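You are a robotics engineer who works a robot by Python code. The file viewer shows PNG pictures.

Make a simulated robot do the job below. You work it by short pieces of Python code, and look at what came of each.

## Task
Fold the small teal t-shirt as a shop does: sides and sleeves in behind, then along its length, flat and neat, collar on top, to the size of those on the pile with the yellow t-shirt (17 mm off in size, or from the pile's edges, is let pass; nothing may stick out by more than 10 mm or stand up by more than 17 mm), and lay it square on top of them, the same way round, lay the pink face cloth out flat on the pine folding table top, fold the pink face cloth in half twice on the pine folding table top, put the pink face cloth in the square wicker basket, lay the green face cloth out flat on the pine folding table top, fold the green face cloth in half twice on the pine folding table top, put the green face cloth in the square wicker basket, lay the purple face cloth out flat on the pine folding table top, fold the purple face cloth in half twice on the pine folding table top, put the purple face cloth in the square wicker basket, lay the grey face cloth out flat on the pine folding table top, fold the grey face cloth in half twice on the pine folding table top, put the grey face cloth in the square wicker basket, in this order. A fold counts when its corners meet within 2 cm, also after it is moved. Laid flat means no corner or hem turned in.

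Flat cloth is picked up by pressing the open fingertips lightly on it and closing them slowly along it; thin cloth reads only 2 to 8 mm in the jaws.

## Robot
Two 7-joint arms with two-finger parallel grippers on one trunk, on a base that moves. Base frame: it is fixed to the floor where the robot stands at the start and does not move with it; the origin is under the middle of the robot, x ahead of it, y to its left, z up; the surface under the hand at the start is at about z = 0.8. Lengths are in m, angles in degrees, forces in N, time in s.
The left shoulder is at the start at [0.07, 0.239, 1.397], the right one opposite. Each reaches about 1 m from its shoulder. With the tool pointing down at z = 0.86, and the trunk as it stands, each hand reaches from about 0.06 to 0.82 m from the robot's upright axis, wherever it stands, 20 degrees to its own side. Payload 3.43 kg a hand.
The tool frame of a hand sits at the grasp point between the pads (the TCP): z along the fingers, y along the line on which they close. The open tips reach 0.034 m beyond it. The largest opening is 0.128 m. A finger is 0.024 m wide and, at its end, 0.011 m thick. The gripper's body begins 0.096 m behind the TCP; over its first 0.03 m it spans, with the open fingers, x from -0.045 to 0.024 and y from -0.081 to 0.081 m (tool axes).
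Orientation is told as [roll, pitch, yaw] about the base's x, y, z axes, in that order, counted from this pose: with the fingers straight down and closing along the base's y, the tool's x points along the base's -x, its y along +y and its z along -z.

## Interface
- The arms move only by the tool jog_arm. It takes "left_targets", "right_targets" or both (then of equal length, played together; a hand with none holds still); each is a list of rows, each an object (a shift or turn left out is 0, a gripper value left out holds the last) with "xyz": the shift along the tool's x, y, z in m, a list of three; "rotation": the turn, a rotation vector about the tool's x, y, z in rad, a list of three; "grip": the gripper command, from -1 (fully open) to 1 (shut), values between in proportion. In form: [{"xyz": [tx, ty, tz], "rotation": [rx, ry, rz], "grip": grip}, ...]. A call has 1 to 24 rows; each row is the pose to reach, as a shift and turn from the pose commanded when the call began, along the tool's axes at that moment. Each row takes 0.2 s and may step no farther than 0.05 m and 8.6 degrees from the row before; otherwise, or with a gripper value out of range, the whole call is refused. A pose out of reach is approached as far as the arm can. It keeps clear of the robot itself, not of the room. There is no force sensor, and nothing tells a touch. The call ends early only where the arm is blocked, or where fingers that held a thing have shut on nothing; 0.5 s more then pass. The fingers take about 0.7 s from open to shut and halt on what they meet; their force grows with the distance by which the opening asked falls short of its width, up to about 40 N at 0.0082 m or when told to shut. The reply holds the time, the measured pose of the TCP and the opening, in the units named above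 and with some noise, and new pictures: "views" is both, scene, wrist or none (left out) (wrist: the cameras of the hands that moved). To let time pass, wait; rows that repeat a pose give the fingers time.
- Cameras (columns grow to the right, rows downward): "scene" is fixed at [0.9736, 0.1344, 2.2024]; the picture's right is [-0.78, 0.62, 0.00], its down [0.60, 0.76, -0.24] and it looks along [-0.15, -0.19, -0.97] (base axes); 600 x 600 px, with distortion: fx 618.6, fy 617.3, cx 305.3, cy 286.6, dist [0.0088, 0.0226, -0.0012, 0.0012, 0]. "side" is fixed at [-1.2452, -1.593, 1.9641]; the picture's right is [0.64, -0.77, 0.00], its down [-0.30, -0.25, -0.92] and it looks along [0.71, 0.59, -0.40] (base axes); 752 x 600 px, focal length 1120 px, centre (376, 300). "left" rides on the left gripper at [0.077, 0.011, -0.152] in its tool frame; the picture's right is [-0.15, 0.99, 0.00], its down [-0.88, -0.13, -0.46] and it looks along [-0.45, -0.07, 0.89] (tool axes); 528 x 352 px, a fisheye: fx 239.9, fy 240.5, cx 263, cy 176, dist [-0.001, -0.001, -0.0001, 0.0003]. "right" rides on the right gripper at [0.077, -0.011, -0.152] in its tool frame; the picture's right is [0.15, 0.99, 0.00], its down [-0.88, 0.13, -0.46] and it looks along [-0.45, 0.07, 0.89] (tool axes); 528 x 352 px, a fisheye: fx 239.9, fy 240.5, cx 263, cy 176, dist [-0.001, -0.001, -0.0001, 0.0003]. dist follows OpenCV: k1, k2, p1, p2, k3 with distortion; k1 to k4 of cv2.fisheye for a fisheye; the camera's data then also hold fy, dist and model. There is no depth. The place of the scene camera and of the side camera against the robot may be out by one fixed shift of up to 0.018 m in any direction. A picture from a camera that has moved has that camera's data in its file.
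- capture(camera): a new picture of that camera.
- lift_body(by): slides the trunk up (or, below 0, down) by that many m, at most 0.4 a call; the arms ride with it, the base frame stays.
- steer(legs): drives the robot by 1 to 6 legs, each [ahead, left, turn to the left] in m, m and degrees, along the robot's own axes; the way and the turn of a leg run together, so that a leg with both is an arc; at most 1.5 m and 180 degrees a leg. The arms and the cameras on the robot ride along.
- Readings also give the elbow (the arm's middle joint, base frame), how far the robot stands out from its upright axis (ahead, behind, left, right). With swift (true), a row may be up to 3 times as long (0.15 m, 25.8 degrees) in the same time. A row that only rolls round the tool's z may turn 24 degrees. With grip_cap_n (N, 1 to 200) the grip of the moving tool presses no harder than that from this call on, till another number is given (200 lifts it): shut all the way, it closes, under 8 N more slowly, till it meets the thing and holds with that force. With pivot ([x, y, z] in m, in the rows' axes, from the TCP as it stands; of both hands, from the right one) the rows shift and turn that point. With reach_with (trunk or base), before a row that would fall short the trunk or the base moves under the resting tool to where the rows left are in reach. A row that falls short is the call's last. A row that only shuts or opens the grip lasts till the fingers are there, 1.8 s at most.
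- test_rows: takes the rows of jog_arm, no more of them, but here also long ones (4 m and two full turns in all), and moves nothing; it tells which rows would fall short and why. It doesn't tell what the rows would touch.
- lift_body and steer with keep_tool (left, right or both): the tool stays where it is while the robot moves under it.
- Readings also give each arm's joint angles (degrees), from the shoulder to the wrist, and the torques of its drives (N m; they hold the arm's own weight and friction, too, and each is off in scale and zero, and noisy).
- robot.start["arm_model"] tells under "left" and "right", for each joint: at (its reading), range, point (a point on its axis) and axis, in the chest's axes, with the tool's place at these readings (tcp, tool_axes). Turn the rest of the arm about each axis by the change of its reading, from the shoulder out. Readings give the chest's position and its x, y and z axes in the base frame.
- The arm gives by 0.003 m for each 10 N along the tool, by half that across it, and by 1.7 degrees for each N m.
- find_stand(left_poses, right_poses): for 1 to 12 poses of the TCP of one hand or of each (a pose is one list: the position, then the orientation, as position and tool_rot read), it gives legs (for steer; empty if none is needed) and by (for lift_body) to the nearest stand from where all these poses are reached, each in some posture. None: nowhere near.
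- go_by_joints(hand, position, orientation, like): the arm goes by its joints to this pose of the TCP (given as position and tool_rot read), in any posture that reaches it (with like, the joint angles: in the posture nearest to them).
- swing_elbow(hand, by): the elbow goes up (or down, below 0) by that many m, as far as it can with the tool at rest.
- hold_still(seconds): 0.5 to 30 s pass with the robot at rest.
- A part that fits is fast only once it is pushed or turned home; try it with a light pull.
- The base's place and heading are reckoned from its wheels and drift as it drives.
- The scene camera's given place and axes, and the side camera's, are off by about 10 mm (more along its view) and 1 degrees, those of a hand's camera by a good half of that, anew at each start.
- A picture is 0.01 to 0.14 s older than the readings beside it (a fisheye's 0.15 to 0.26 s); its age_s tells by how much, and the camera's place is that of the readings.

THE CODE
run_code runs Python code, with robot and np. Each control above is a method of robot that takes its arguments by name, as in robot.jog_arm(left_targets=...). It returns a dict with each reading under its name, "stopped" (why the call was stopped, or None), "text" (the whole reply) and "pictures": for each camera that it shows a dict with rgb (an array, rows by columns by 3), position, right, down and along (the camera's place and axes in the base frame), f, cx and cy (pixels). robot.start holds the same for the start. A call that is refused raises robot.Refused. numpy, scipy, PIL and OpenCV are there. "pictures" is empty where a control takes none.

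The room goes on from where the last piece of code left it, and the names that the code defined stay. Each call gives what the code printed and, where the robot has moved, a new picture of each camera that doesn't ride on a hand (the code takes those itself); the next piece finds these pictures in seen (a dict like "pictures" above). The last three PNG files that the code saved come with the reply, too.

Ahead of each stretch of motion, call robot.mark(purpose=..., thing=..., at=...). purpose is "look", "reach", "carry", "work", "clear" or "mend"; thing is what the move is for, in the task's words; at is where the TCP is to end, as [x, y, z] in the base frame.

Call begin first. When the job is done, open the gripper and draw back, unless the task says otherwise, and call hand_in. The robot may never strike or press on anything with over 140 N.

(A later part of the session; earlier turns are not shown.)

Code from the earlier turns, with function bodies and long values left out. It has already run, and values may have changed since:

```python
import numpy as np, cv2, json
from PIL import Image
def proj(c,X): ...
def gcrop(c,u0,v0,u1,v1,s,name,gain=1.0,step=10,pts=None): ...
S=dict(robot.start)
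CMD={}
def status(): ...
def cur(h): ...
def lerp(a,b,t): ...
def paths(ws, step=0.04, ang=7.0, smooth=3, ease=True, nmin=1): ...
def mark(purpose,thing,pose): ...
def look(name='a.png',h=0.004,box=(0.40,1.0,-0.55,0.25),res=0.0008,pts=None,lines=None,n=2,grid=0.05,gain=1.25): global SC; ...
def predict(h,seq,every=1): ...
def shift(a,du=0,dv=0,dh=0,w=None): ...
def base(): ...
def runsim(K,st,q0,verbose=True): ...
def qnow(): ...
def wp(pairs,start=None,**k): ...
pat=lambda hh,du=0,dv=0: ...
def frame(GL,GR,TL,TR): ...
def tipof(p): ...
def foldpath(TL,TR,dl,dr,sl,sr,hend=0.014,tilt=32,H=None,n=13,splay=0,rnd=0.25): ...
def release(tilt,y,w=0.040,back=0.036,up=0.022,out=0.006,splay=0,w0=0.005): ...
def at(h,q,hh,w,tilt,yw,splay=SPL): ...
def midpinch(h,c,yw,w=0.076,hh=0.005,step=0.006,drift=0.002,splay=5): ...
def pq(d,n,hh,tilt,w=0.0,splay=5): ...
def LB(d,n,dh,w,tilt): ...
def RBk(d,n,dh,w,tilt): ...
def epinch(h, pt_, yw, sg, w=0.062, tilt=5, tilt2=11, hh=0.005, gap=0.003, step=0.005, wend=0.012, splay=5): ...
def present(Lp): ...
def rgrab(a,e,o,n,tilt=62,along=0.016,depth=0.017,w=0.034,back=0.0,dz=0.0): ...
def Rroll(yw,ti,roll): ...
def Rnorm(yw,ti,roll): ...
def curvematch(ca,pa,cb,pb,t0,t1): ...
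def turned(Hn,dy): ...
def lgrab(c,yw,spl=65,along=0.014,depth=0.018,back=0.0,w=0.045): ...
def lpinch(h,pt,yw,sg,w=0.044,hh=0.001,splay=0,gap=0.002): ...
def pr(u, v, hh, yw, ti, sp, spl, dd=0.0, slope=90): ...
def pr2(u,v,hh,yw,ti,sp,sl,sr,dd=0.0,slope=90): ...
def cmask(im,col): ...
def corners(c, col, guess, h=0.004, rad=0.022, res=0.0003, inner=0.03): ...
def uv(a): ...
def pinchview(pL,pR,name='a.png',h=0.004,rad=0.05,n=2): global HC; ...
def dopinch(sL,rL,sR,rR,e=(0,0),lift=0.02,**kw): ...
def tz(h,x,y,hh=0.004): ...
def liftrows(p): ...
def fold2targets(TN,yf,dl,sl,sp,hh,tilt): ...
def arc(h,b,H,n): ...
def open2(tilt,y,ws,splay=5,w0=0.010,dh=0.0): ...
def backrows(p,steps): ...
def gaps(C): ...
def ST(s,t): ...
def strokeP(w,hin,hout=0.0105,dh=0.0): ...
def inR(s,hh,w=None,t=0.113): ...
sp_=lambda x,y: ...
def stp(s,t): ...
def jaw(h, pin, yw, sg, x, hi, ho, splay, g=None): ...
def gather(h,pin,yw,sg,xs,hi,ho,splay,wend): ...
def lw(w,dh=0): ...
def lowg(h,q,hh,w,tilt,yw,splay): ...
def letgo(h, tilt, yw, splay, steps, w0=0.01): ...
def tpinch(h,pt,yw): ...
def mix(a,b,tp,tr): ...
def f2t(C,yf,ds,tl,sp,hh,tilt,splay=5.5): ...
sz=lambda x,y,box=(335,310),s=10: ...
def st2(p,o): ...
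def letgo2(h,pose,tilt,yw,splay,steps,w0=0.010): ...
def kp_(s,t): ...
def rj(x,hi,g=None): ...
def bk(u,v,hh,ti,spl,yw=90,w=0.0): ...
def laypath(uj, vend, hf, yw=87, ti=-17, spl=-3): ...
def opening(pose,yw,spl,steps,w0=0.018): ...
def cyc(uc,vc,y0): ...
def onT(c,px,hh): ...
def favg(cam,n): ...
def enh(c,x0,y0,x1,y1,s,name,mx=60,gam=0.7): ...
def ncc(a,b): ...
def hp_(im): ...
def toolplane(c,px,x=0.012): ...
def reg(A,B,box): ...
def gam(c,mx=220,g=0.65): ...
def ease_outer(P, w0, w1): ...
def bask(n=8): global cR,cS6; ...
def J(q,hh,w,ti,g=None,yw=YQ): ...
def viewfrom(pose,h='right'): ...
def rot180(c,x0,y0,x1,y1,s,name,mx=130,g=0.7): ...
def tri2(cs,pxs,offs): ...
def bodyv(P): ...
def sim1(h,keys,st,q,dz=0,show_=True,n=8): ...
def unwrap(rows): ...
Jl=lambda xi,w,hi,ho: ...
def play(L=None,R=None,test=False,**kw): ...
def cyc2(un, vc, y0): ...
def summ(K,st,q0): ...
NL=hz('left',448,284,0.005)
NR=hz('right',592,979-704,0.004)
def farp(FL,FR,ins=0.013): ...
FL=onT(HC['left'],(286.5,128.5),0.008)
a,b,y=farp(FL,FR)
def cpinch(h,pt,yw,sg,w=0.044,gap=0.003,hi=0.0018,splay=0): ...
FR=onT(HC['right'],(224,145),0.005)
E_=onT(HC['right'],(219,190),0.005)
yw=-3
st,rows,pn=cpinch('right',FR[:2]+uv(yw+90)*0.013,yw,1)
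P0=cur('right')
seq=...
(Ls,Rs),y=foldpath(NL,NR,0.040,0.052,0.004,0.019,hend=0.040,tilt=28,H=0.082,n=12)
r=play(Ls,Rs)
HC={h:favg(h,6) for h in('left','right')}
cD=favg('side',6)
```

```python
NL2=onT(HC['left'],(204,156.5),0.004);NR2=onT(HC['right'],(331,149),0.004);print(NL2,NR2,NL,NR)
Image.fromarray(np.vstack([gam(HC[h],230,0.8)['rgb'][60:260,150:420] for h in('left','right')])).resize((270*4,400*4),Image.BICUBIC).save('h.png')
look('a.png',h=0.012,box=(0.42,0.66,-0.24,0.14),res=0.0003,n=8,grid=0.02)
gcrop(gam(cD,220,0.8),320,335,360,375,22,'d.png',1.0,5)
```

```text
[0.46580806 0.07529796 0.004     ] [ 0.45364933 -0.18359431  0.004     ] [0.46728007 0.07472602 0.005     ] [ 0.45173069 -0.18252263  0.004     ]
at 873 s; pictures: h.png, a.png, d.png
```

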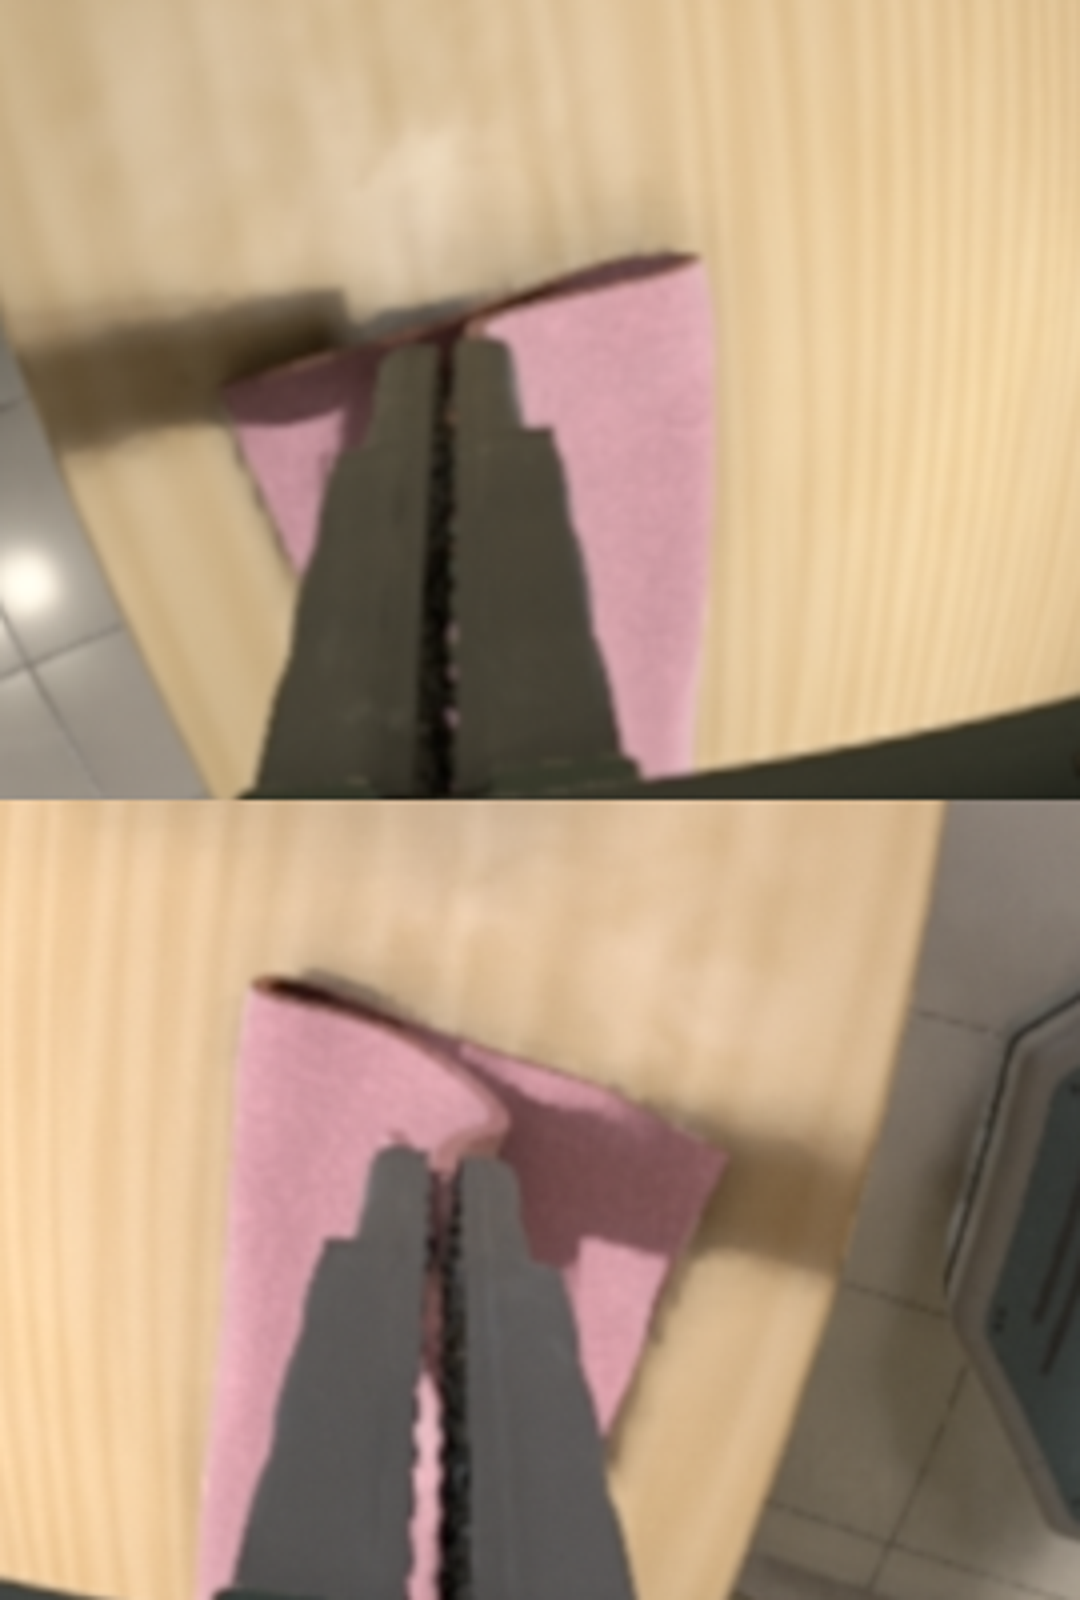

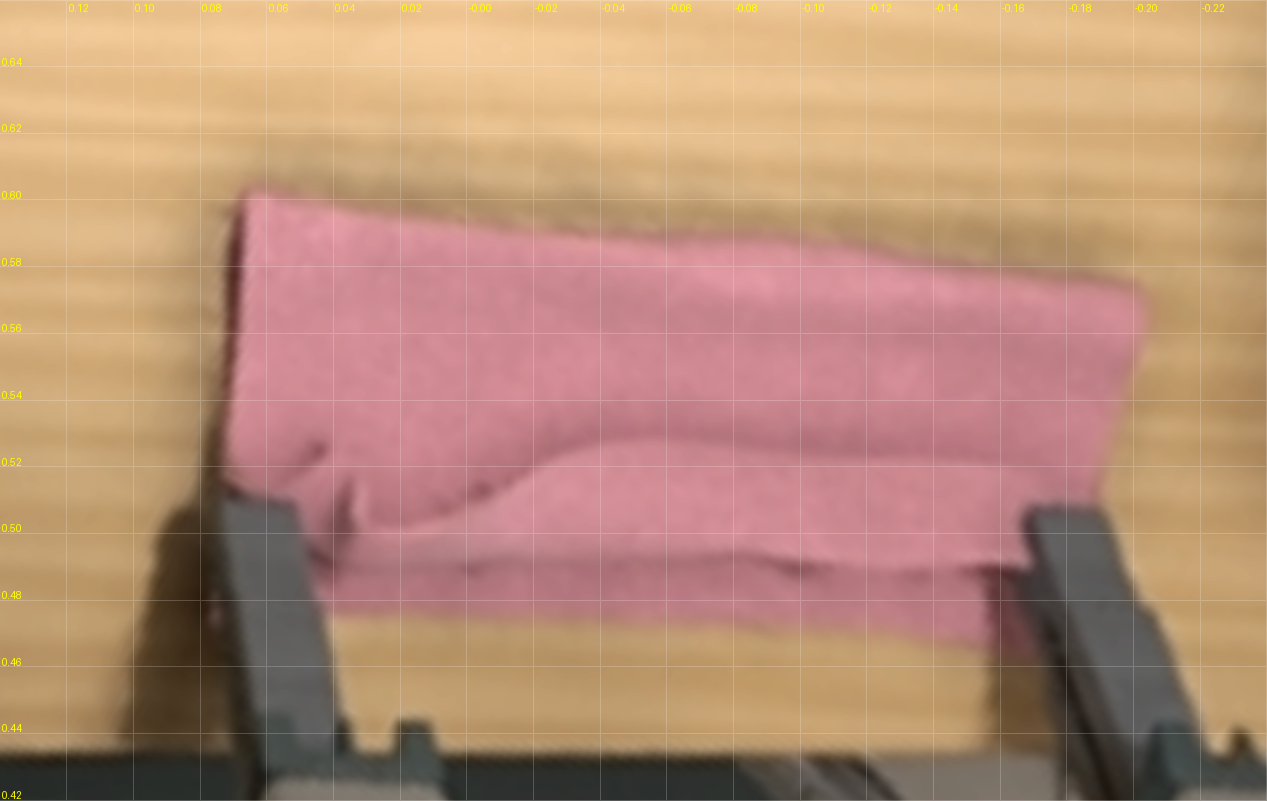

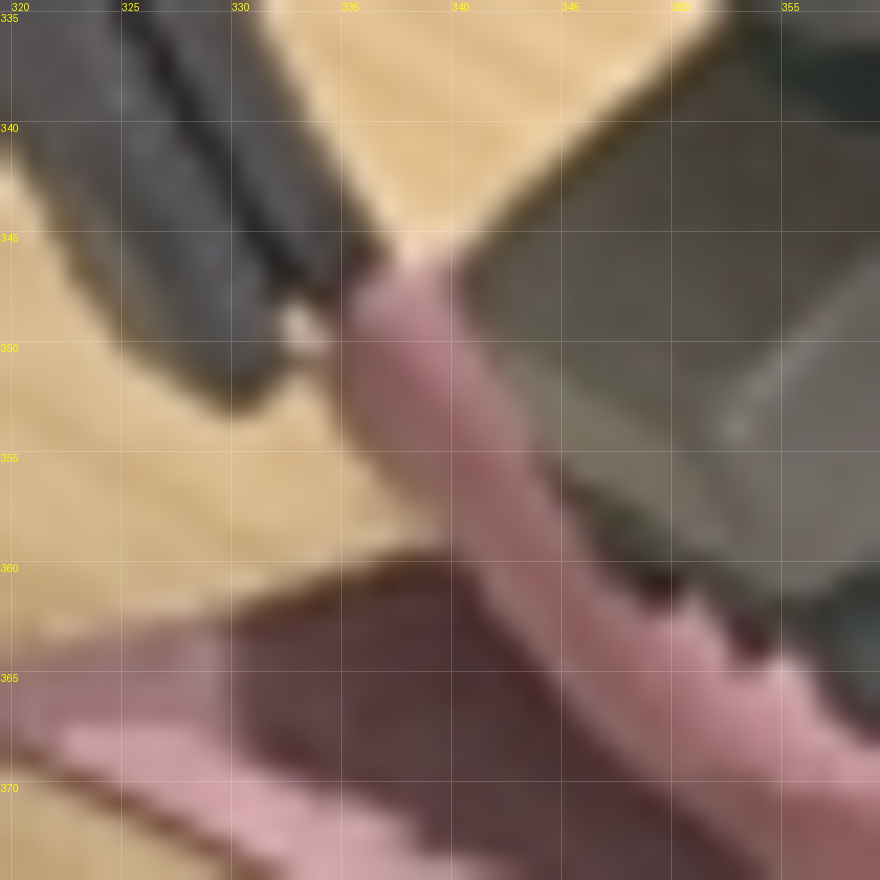

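```python
e1,e2,y=frame(NL2,NR2,0,0);print(y)
tl=NL2[:2]+e1*0.022-e2*0.004;tr=NR2[:2]+e1*0.032+e2*0.019
def PP(dl,hl,dr,hr,ti): return at('left',tl+e1*dl,hl,0,ti,y,0),at('right',tr+e1*dr,hr,0,ti,y,0)
up=wp([PP(0.055,0.078,0.050,0.086,18),PP(0.095,0.090,0.092,0.094,8),PP(0.118,0.080,0.114,0.076,4)],step=0.025)
dn=wp([PP(0.088,0.078,0.084,0.074,12),PP(0.046,0.062,0.044,0.060,24),PP(0.014,0.034,0.014,0.034,31),PP(0.004,0.019,0.004,0.019,32)],start=(up[0][-1],up[1][-1]),step=0.022)
Ls,Rs=up[0]+dn[0],up[1]+dn[1]
predict('left',Ls);predict('right',Rs)
mark('mend','pink face cloth',Rs[-1]);r=play(Ls,Rs);status()
HC={h:favg(h,6) for h in('left','right')}
Image.fromarray(np.vstack([gam(HC[h],230,0.8)['rgb'][80:230,150:380] for h in('left','right')])).resize((230*4,300*4),Image.BICUBIC).save('h.png')
look('a.png',h=0.012,box=(0.42,0.66,-0.24,0.14),res=0.0003,n=8,grid=0.02)
cD=favg('side',6);gcrop(gam(cD,220,0.8),300,320,470,420,7,'d.png',1.0,10)
```

```text
-2.688886160406904
left elbow v range 0.37 0.4 h min 0.36 end [0.42 0.39 0.36] q [54, 31, -116, 122, 6, -84, 19] res 0.0
right elbow v range -0.49 -0.47 h min 0.36 end [ 0.43 -0.47  0.36] q [54, 29, -117, 122, 8, -89, 26] res 0.0
left tcp [0.4732 0.0726 0.0481] err [-0.4  1.6  0.3] ori [-92.3  -1.5 -31.9] w 0.0026 elbow [0.41 0.39 0.36] q [52, 32, -115, 123, 5, -84, 18]
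right tcp [ 0.4715 -0.166   0.0477] err [-1.  -0.5 -0.1] ori [ 87.7  -1.5 -32.3] w 0.0043 elbow [ 0.43 -0.47  0.35] q [53, 29, -116, 122, 7, -90, 25]
t 876.7 stopped None chest z 1.3968
at 883 s; pictures: scene, side, h.png, a.png, d.png
```

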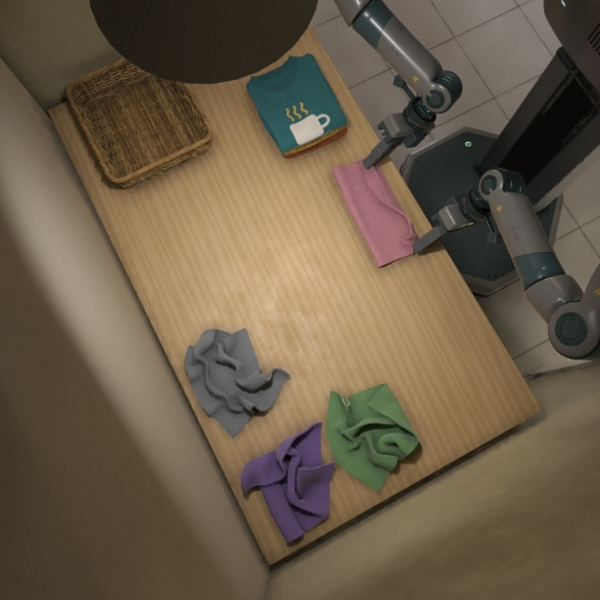

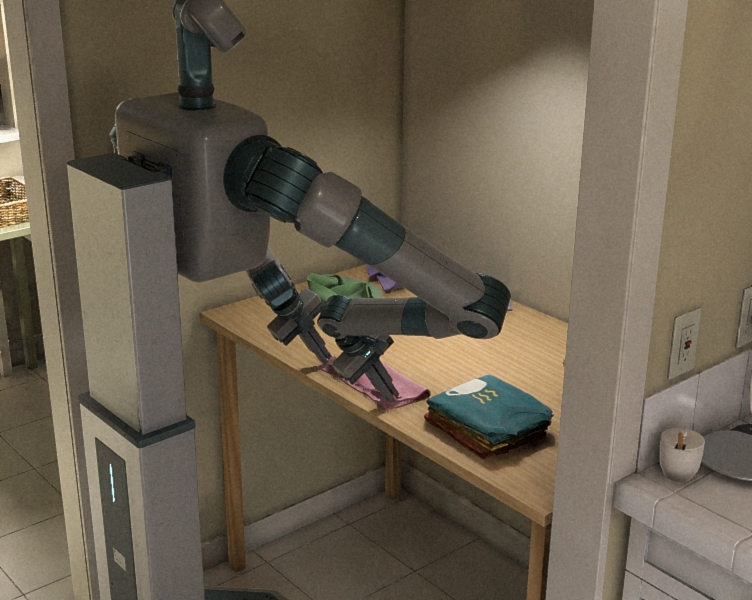

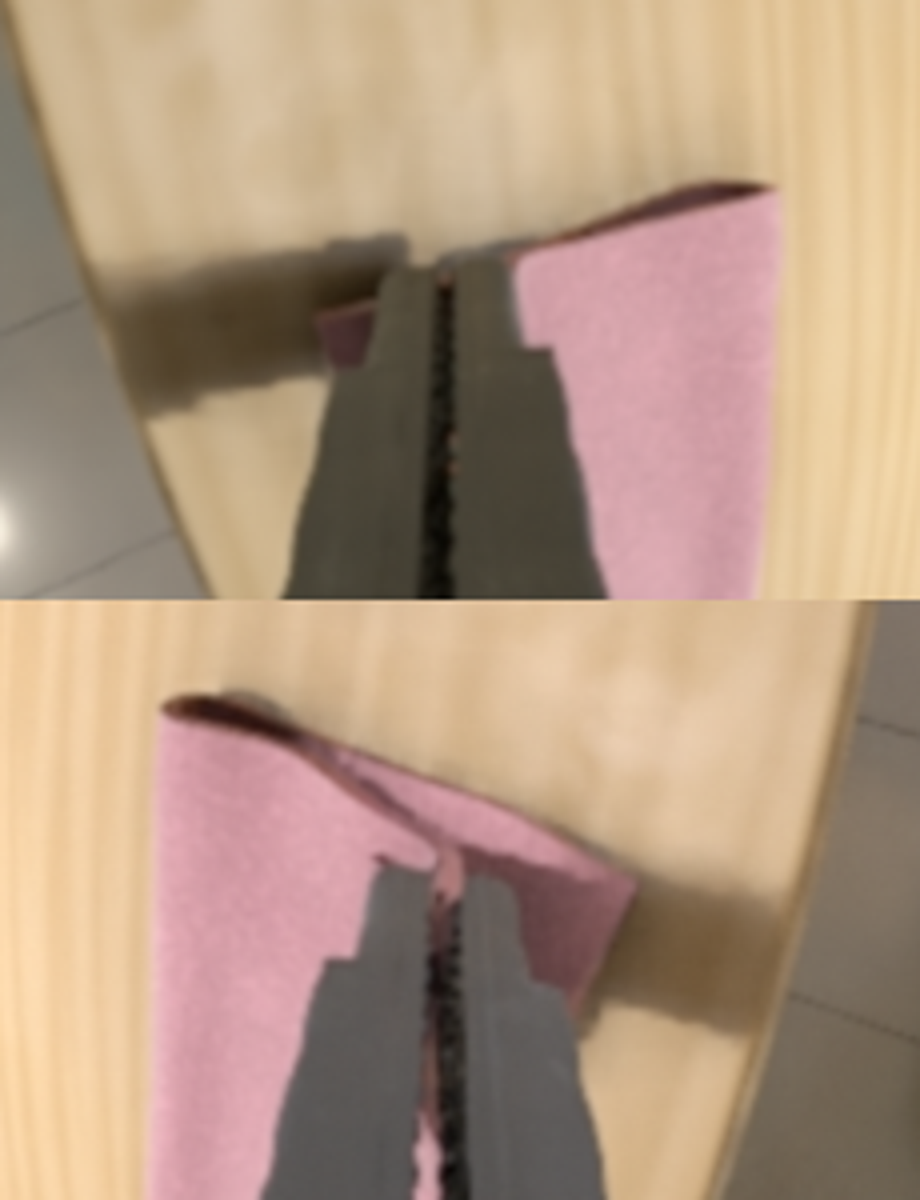

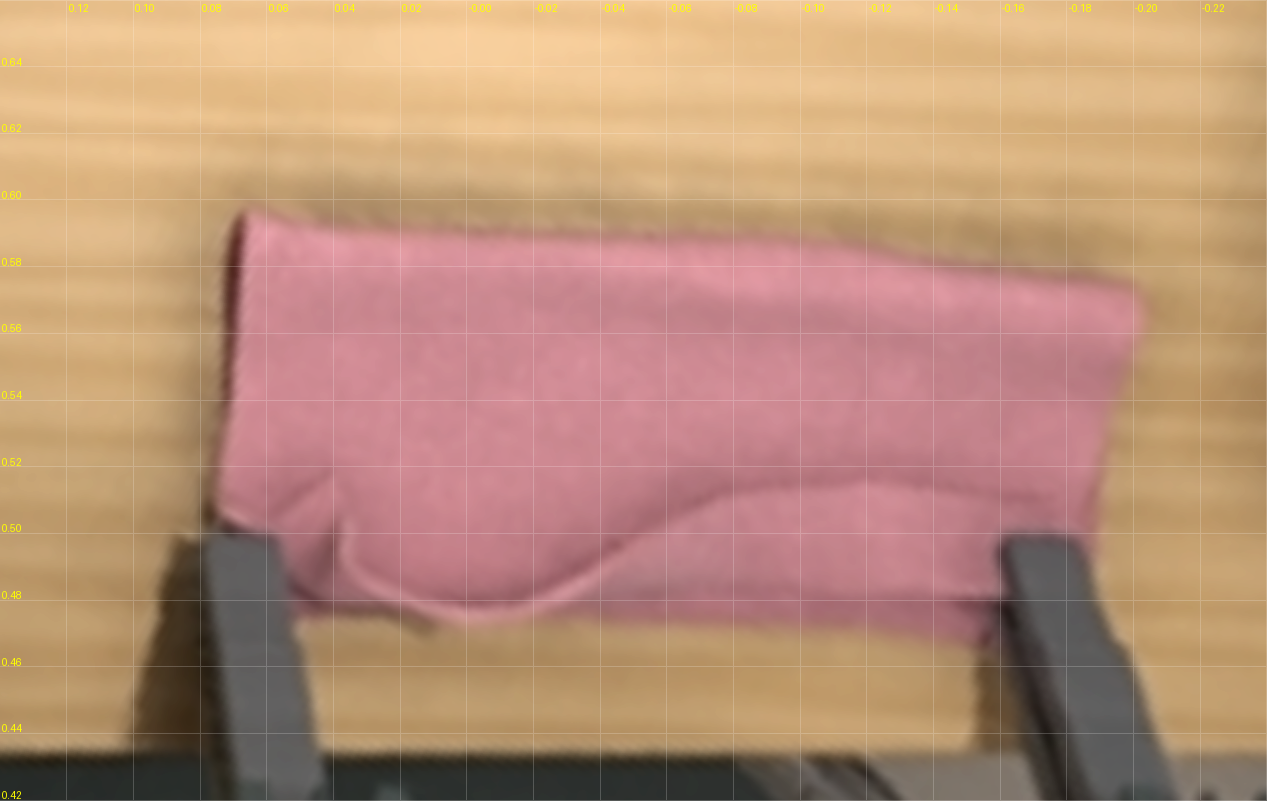

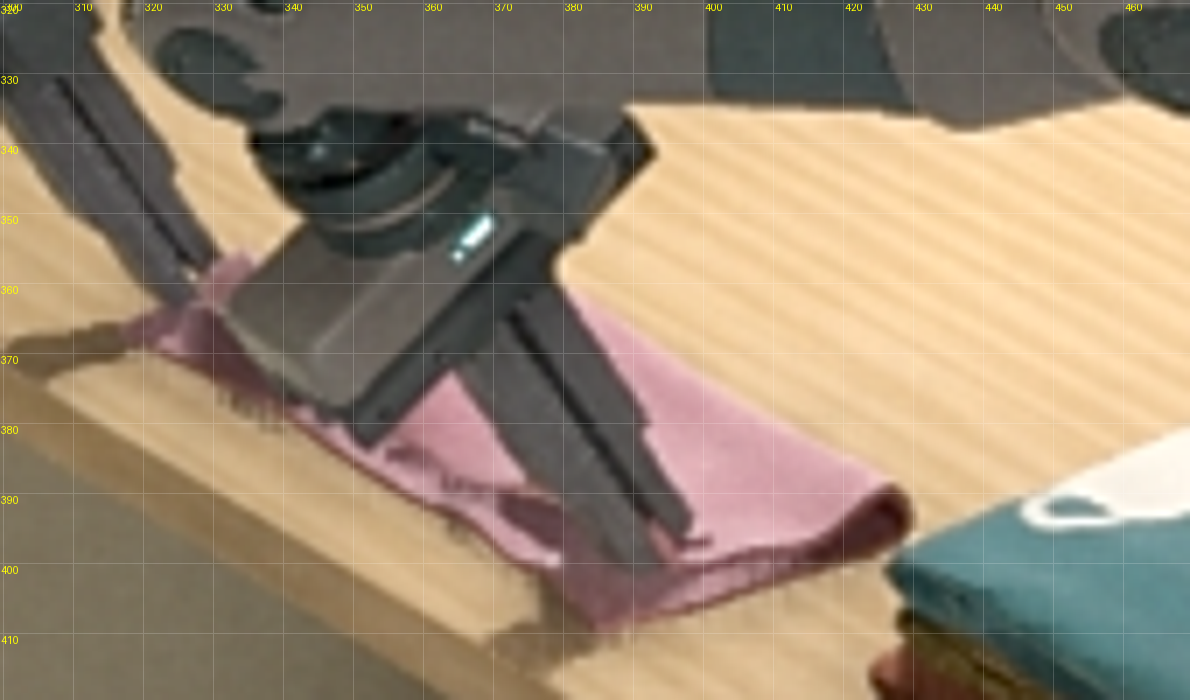

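```python
Ls,Rs=[PP(0.002,0.0145,0.004,0.0145,32)[0]],[PP(0.002,0.0145,0.004,0.0145,32)[1]]
CM0=dict(CMD);CMD['left']=Ls[0][:2];CMD['right']=Rs[0][:2];L2,R2=release(32,y,w=0.044,back=0.042,up=0.020);CMD.update(CM0)
mark('clear','pink face cloth',R2[-1]);r=play(Ls+L2,Rs+R2);status()
def view2(box=(0.42,0.66,-0.24,0.14)):
    global HC,cD
    HC={h:favg(h,6) for h in('left','right')}
    Image.fromarray(np.vstack([gam(HC[h],230,0.8)['rgb'][80:230,150:380] for h in('left','right')])).resize((230*4,300*4),Image.BICUBIC).save('h.png')
    look('a.png',h=0.010,box=box,res=0.0003,n=8,grid=0.02)
    cD=favg('side',6);gcrop(gam(cD,220,0.8),300,320,470,420,7,'d.png',1.0,10)
view2()
```

```text
left tcp [0.4457 0.0803 0.094 ] err [-0.7  2.1  0.3] ori [-92.3  -1.5 -31.9] w 0.0438 elbow [0.41 0.4  0.37] q [54, 34, -116, 133, 6, -92, 19]
right tcp [ 0.4458 -0.1722  0.0933] err [-1.  -1.9 -0.4] ori [ 87.6  -1.4 -32.2] w 0.0438 elbow [ 0.43 -0.48  0.36] q [54, 30, -116, 132, 8, -98, 26]
t 884.9 stopped None chest z 1.3961
at 885 s; pictures: scene, side, h.png, a.png, d.png
```

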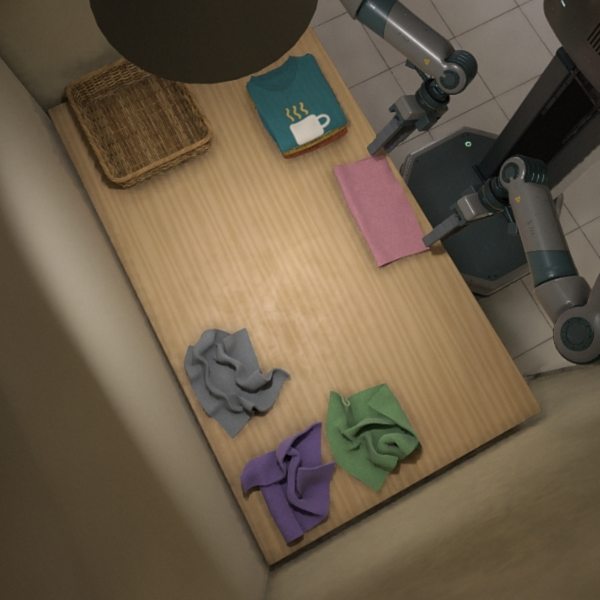

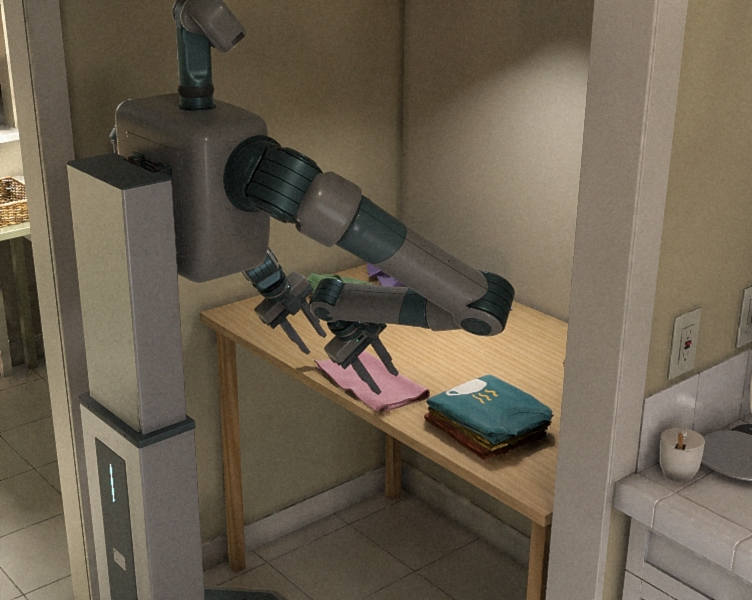

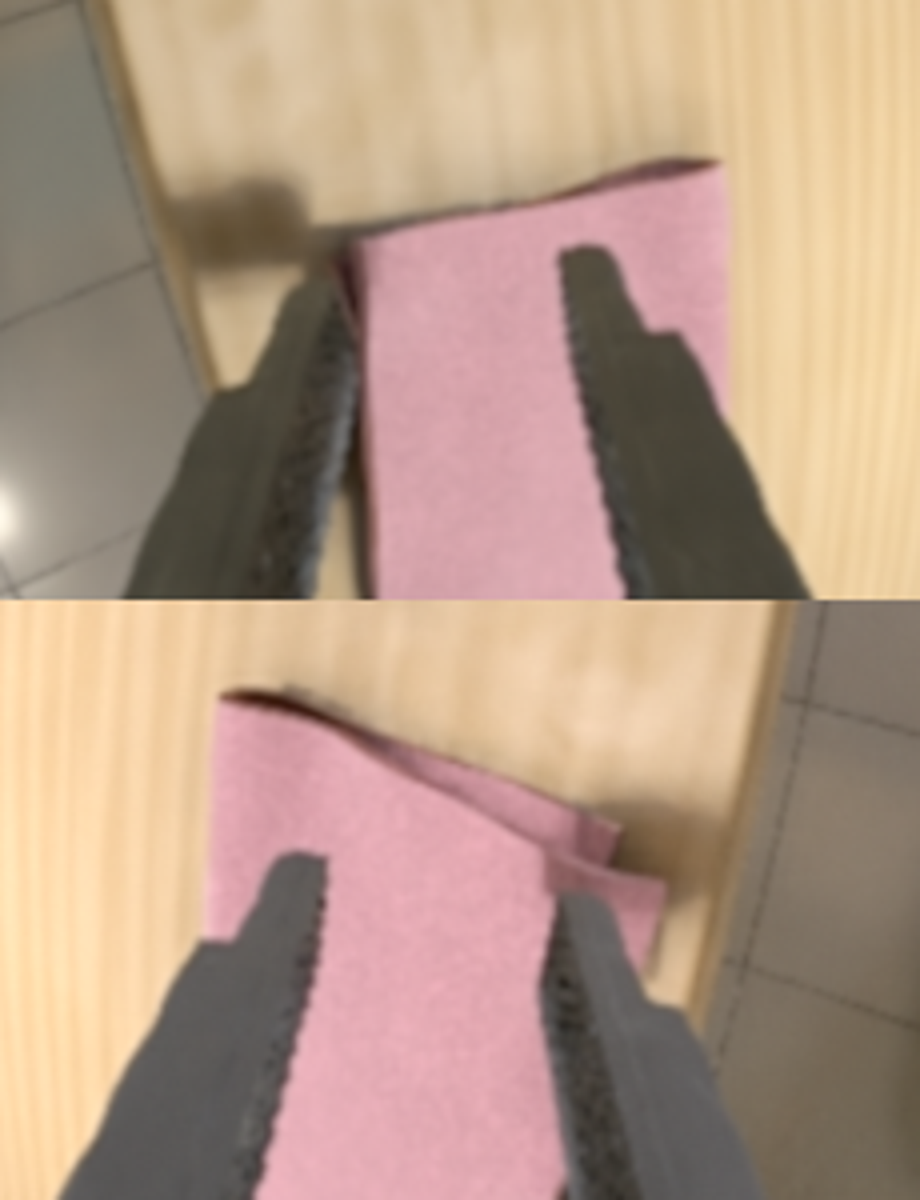

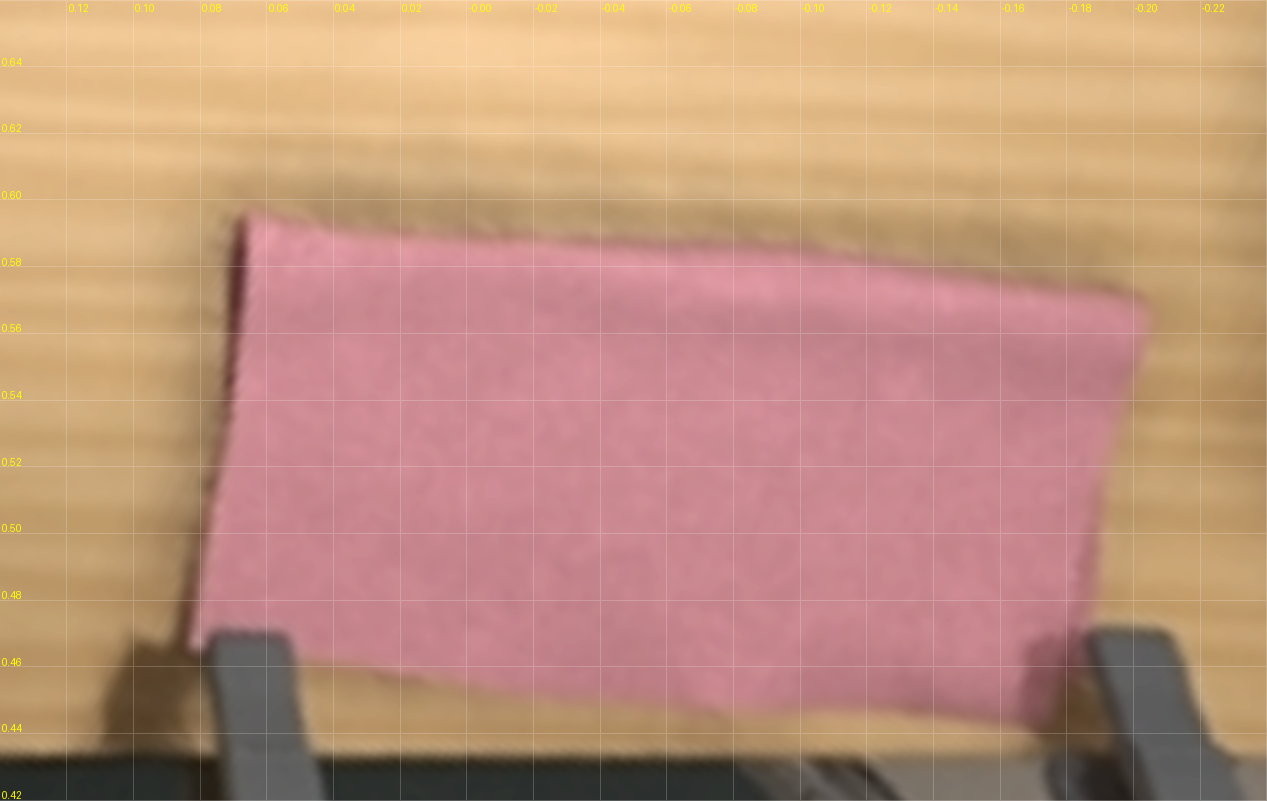

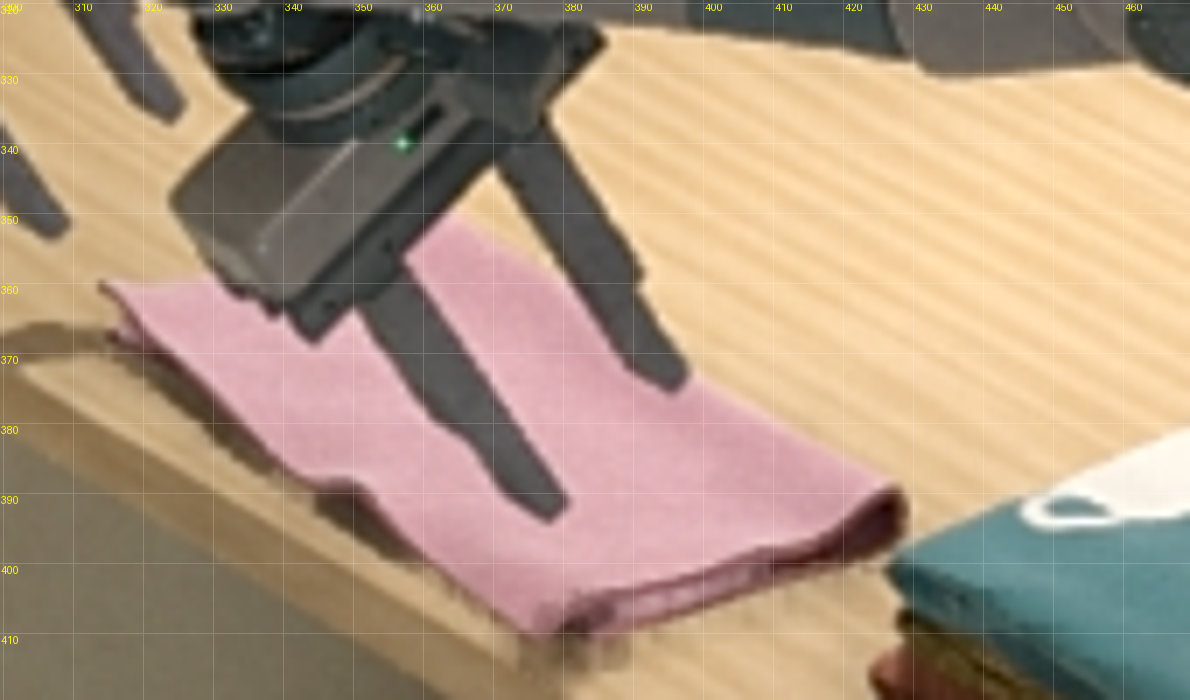

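```python
gcrop(gam(HC['left'],200,0.7),215,120,270,175,14,'l.png',1.0,5);gcrop(gam(HC['right'],200,0.7),280,115,335,170,14,'r.png',1.0,5)
cS6=favg('scene',8)
print('k4',onT(HC['right'],(305,136),0.004),'k3',[onT(HC['right'],(316,150.5),hh).round(4) for hh in(0.005,0.01)],tri2([HC['right'],cD],[(316,150.5),(375.5,410.5)],[(0,0)]*2))
print('k1',onT(HC['left'],(233,143.5),0.004),'k2',tri2([HC['left'],cD],[(239.5,140),(313.5,360)],[(0,0)]*2))
print('apex R',onT(HC['right'],(204,104),0.014),'apex L',onT(HC['left'],(331,120),0.012))
```

```text
k4 [ 0.44955284 -0.18784334  0.004     ] k3 [array([ 0.4356, -0.1774,  0.005 ]), array([ 0.4341, -0.179 ,  0.01  ])] (array([ 0.435 , -0.1781,  0.0072]), [0.0, 0.0])
k1 [0.46346725 0.0776773  0.004     ] k2 (array([0.4656, 0.0841, 0.0192]), [0.0003, 0.0003])
apex R [ 0.57439686 -0.19845058  0.014     ] apex L [0.59802858 0.06393919 0.012     ]
at 885 s; pictures: l.png, r.png
```

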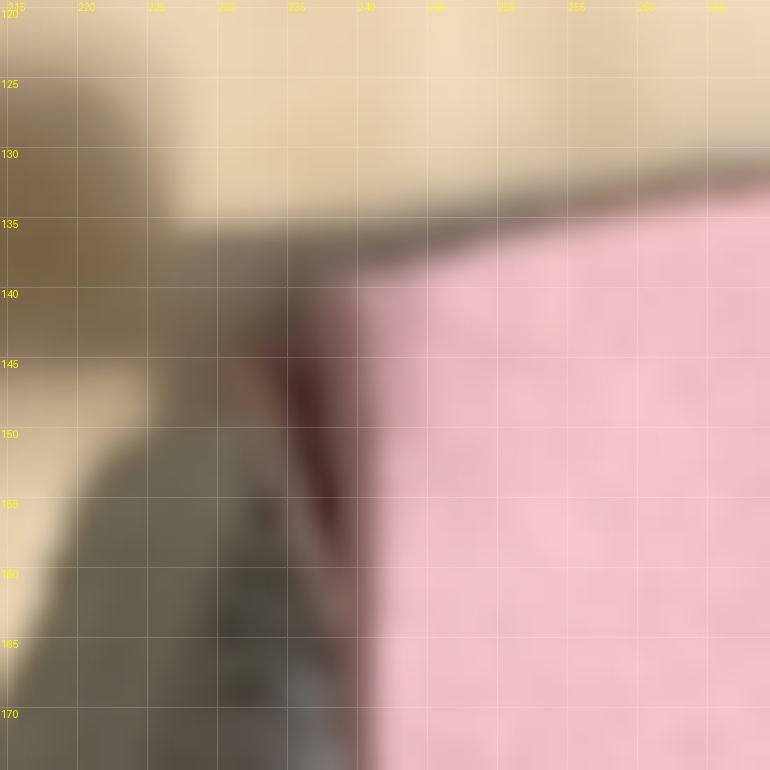

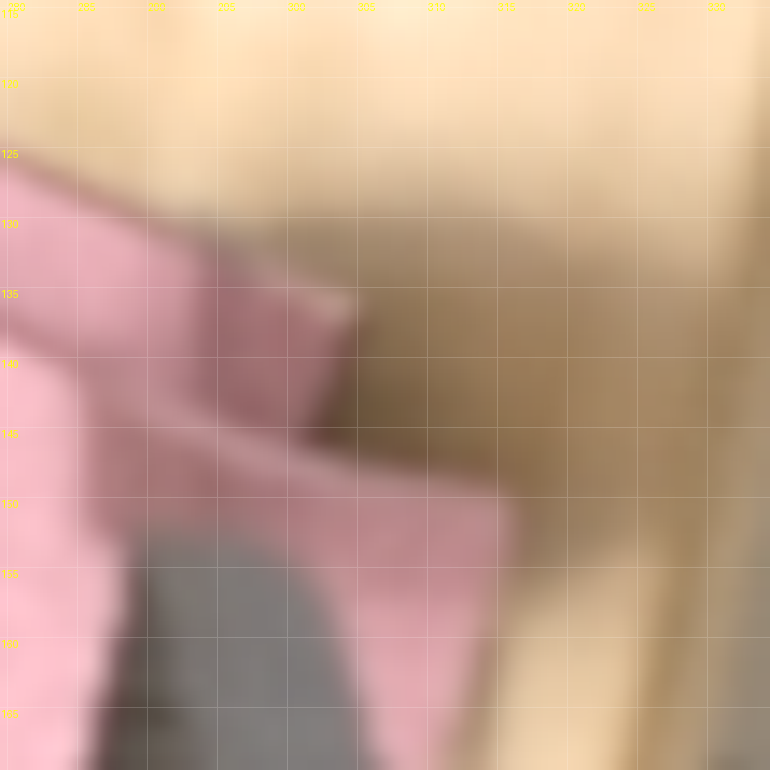

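```python
k1=np.array([0.4635,0.0777]);k2=np.array([0.4656,0.0841]);k4=np.array([0.4496,-0.1878]);k3=np.array([0.435,-0.178])
YF=86
pl=np.array([0.468,-0.1895]);pr_=pl+uv(YF-90)*0.089+np.array([0,-0.002])
eL=epinch('left',pl,YF,-1,w=0.056,splay=5.5);eR=epinch('right',pr_,YF,-1,w=0.056,splay=5.5)
hl,hr=shift(eL[0],dh=0.04),shift(eR[0],dh=0.04)
L0,R0_=cur('left'),cur('right')
Lk=[L0,shift(mix(L0,hl,0.12,0.3),dh=0.02),shift(mix(L0,hl,0.5,0.7),dh=0.02),hl]
Rk=[R0_,shift(mix(R0_,hr,0.6,0.3),dh=0.035),shift(mix(R0_,hr,0.95,0.7),dh=0.025),hr]
Ls,Rs=paths([Lk,Rk],step=0.04,ang=8);print(len(Ls))
runsim([(str(i),(Ls[i],Rs[i])) for i in range(0,len(Ls),4)]+[('end',(Ls[-1],Rs[-1])),('pin',(eL[2][-1],eR[2][-1]))],base(),qnow())
t=play(Ls+[eL[0],eL[2][-1]],Rs+[eR[0],eR[2][-1]],test=True)
if 'every row' in t['text']:
    mark('reach','pink face cloth',eR[0]);r=play(Ls,Rs);status()
    HC={h:favg(h,6) for h in('left','right')}
    for h,e_,nm in(('left',eL,'l.png'),('right',eR,'r.png')):
        P=e_[0];pts=[proj(HC[h],P[0]+P[1]@np.array([x,yy,0.034]))[0] for x in(-0.012,0.012) for yy in(-0.028,0.028)]
        gcrop(gam(HC[h],230,0.8),190,90,340,220,6,nm,1.0,10,pts=pts)
```

```text
13
0      | l el [0.41 0.4  0.36] q [53, 32, -113, 132, 8, -93, 21]  | r el [ 0.44 -0.48  0.38] q [56, 31, -116, 131, 11, -93, 22]  gap 0.151
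4      | l el [0.41 0.34 0.32] q [47, 25, -97, 127, 21, -105, 40]  | r el [ 0.48 -0.51  0.48] q [74, 35, -121, 125, 31, -65, -10]  gap 0.133
8      | l el [0.39 0.25 0.28] q [40, 12, -84, 114, 28, -111, 59]  | r el [ 0.52 -0.47  0.56] q [87, 28, -134, 112, 56, -41, -50]  gap 0.080
12     | l el [0.37 0.14 0.25] q [34, -3, -75, 94, 27, -108, 74]  | r el [ 0.54 -0.4   0.58] q [90, 18, -142, 99, 88, -34, -97]  gap 0.031
end    | l el [0.37 0.14 0.25] q [34, -3, -75, 94, 27, -108, 74]  | r el [ 0.54 -0.4   0.58] q [90, 18, -142, 99, 88, -34, -97]  gap 0.031
pin    | l el [0.36 0.14 0.25] q [34, -3, -78, 88, 24, -107, 73]  | r el [ 0.53 -0.41  0.53] q [84, 19, -141, 95, 88, -28, -101]  gap 0.031
test 15 rows: every row is in reach
left tcp [ 0.4662 -0.1651  0.0761] err [-0.1  2.1 -0.2] ori [-4.6  4.6 -5.8] w 0.0568 elbow [0.41 0.15 0.28] q [42, -1, -83, 96, 36, -104, 83]
right tcp [ 0.5604 -0.1778  0.0765] err [-1.1 -1.9  0.2] ori [176.5   5.2   5.2] w 0.0539 elbow [ 0.51 -0.46  0.52] q [81, 27, -125, 101, 79, -50, -98]
t 888.9 stopped None chest z 1.3955
at 889 s; pictures: scene, side, l.png, r.png
```

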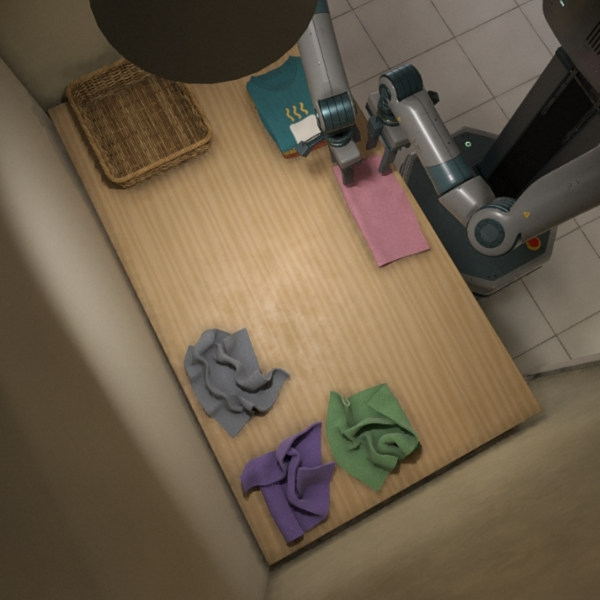

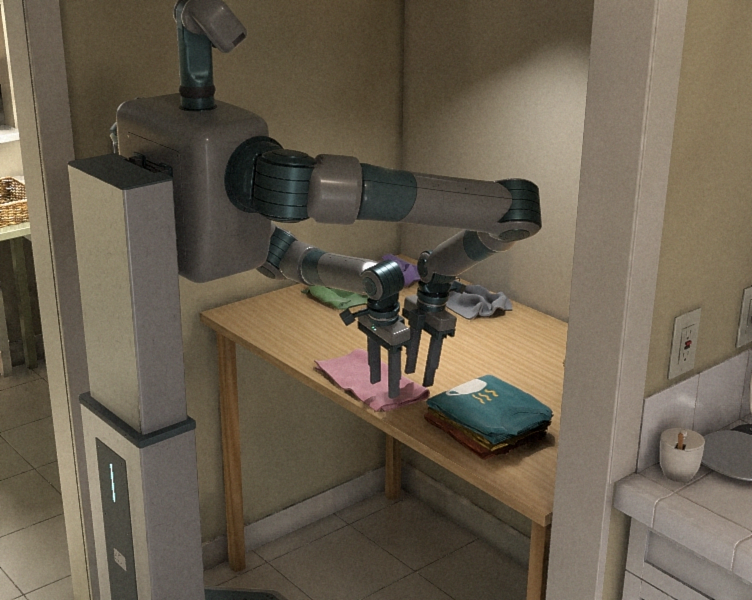

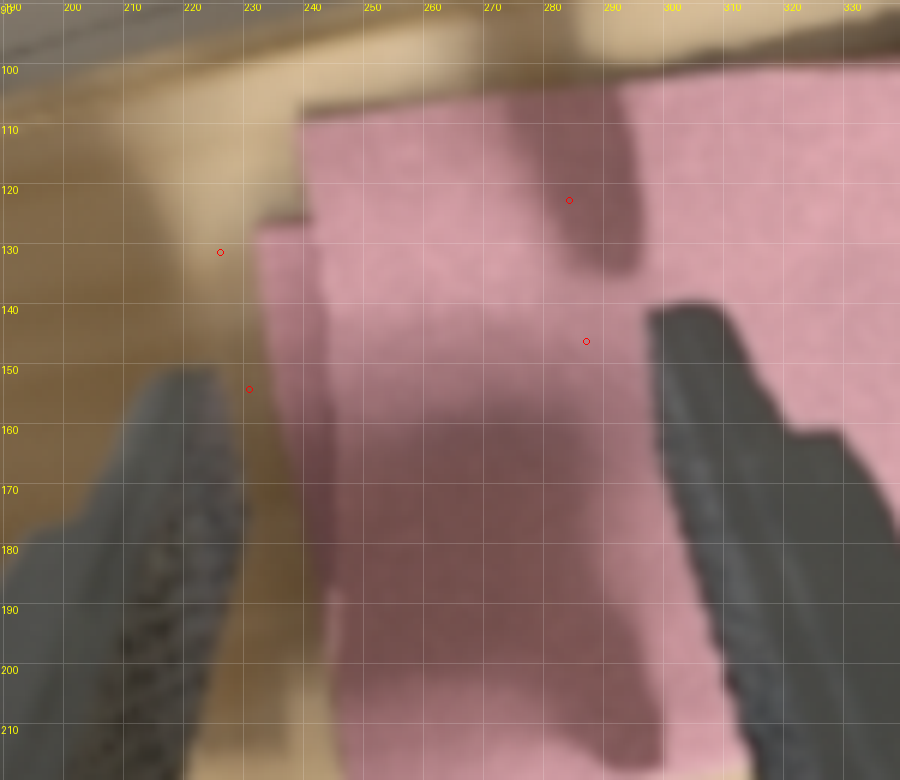

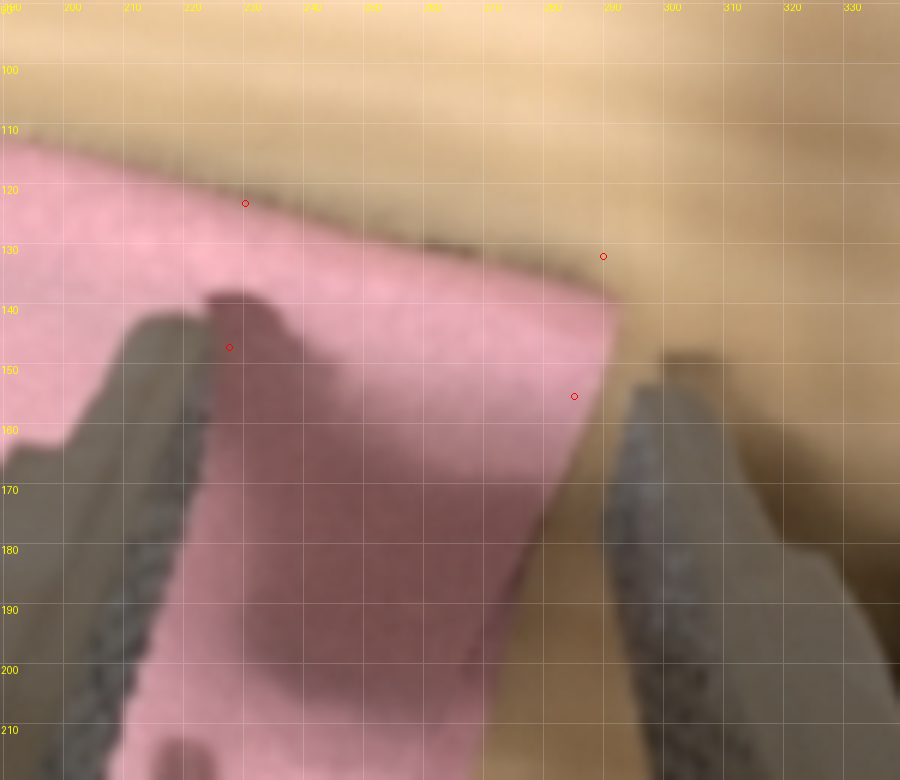

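```python
k3=onT(HC['left'],(239.5,109),0.007);k4=onT(HC['left'],(232,127),0.005);Ap=onT(HC['right'],(293,140),0.016);print(k3,k4,Ap,onT(HC['right'],(286,162),0.016))
pl=np.array([0.465,-0.1895]);pr_=np.array([0.552,-0.2025])
eL=epinch('left',pl,YF,-1,w=0.054,splay=5.5);eR=epinch('right',pr_,YF,-1,w=0.056,splay=5.5)
print(eL[3],eR[3])
mark('work','pink face cloth',eR[2][-1])
r=dopinch(eL[0],eL[1]+eL[2],eR[0],eR[1]+eR[2],e=(0,0.005),lift=0.025,grip_cap_n=9);status()
HC={h:favg(h,6) for h in('left','right')}
gcrop(gam(HC['left'],200,0.7),190,80,340,210,6,'l.png',1.0,10);gcrop(gam(HC['right'],200,0.7),190,80,340,210,6,'r.png',1.0,10)
cD=favg('side',6);gcrop(gam(cD,220,0.8),300,330,450,425,8,'d.png',1.0,10)
```

```text
[ 0.43522988 -0.17269574  0.007     ] [ 0.450711   -0.18397113  0.005     ] [ 0.56817682 -0.20366344  0.016     ] [ 0.54575993 -0.20047332  0.016     ]
[ 0.46855758 -0.13862423] [ 0.55569709 -0.14962911]
w 0.011 0.0122 None
left tcp [ 0.4648 -0.1434  0.063 ] err [0.3 2.3 0.9] ori [-5.2 10.6 -6.2] w 0.011 elbow [0.41 0.15 0.28] q [42, -1, -85, 94, 35, -107, 83]
right tcp [ 0.5569 -0.1592  0.0621] err [-1.1 -2.   0. ] ori [176.9  11.3   4.8] w 0.0122 elbow [ 0.51 -0.46  0.5 ] q [78, 28, -124, 100, 78, -44, -100]
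t 892.9 stopped None chest z 1.3964
at 893 s; pictures: scene, side, l.png, r.png, d.png
```

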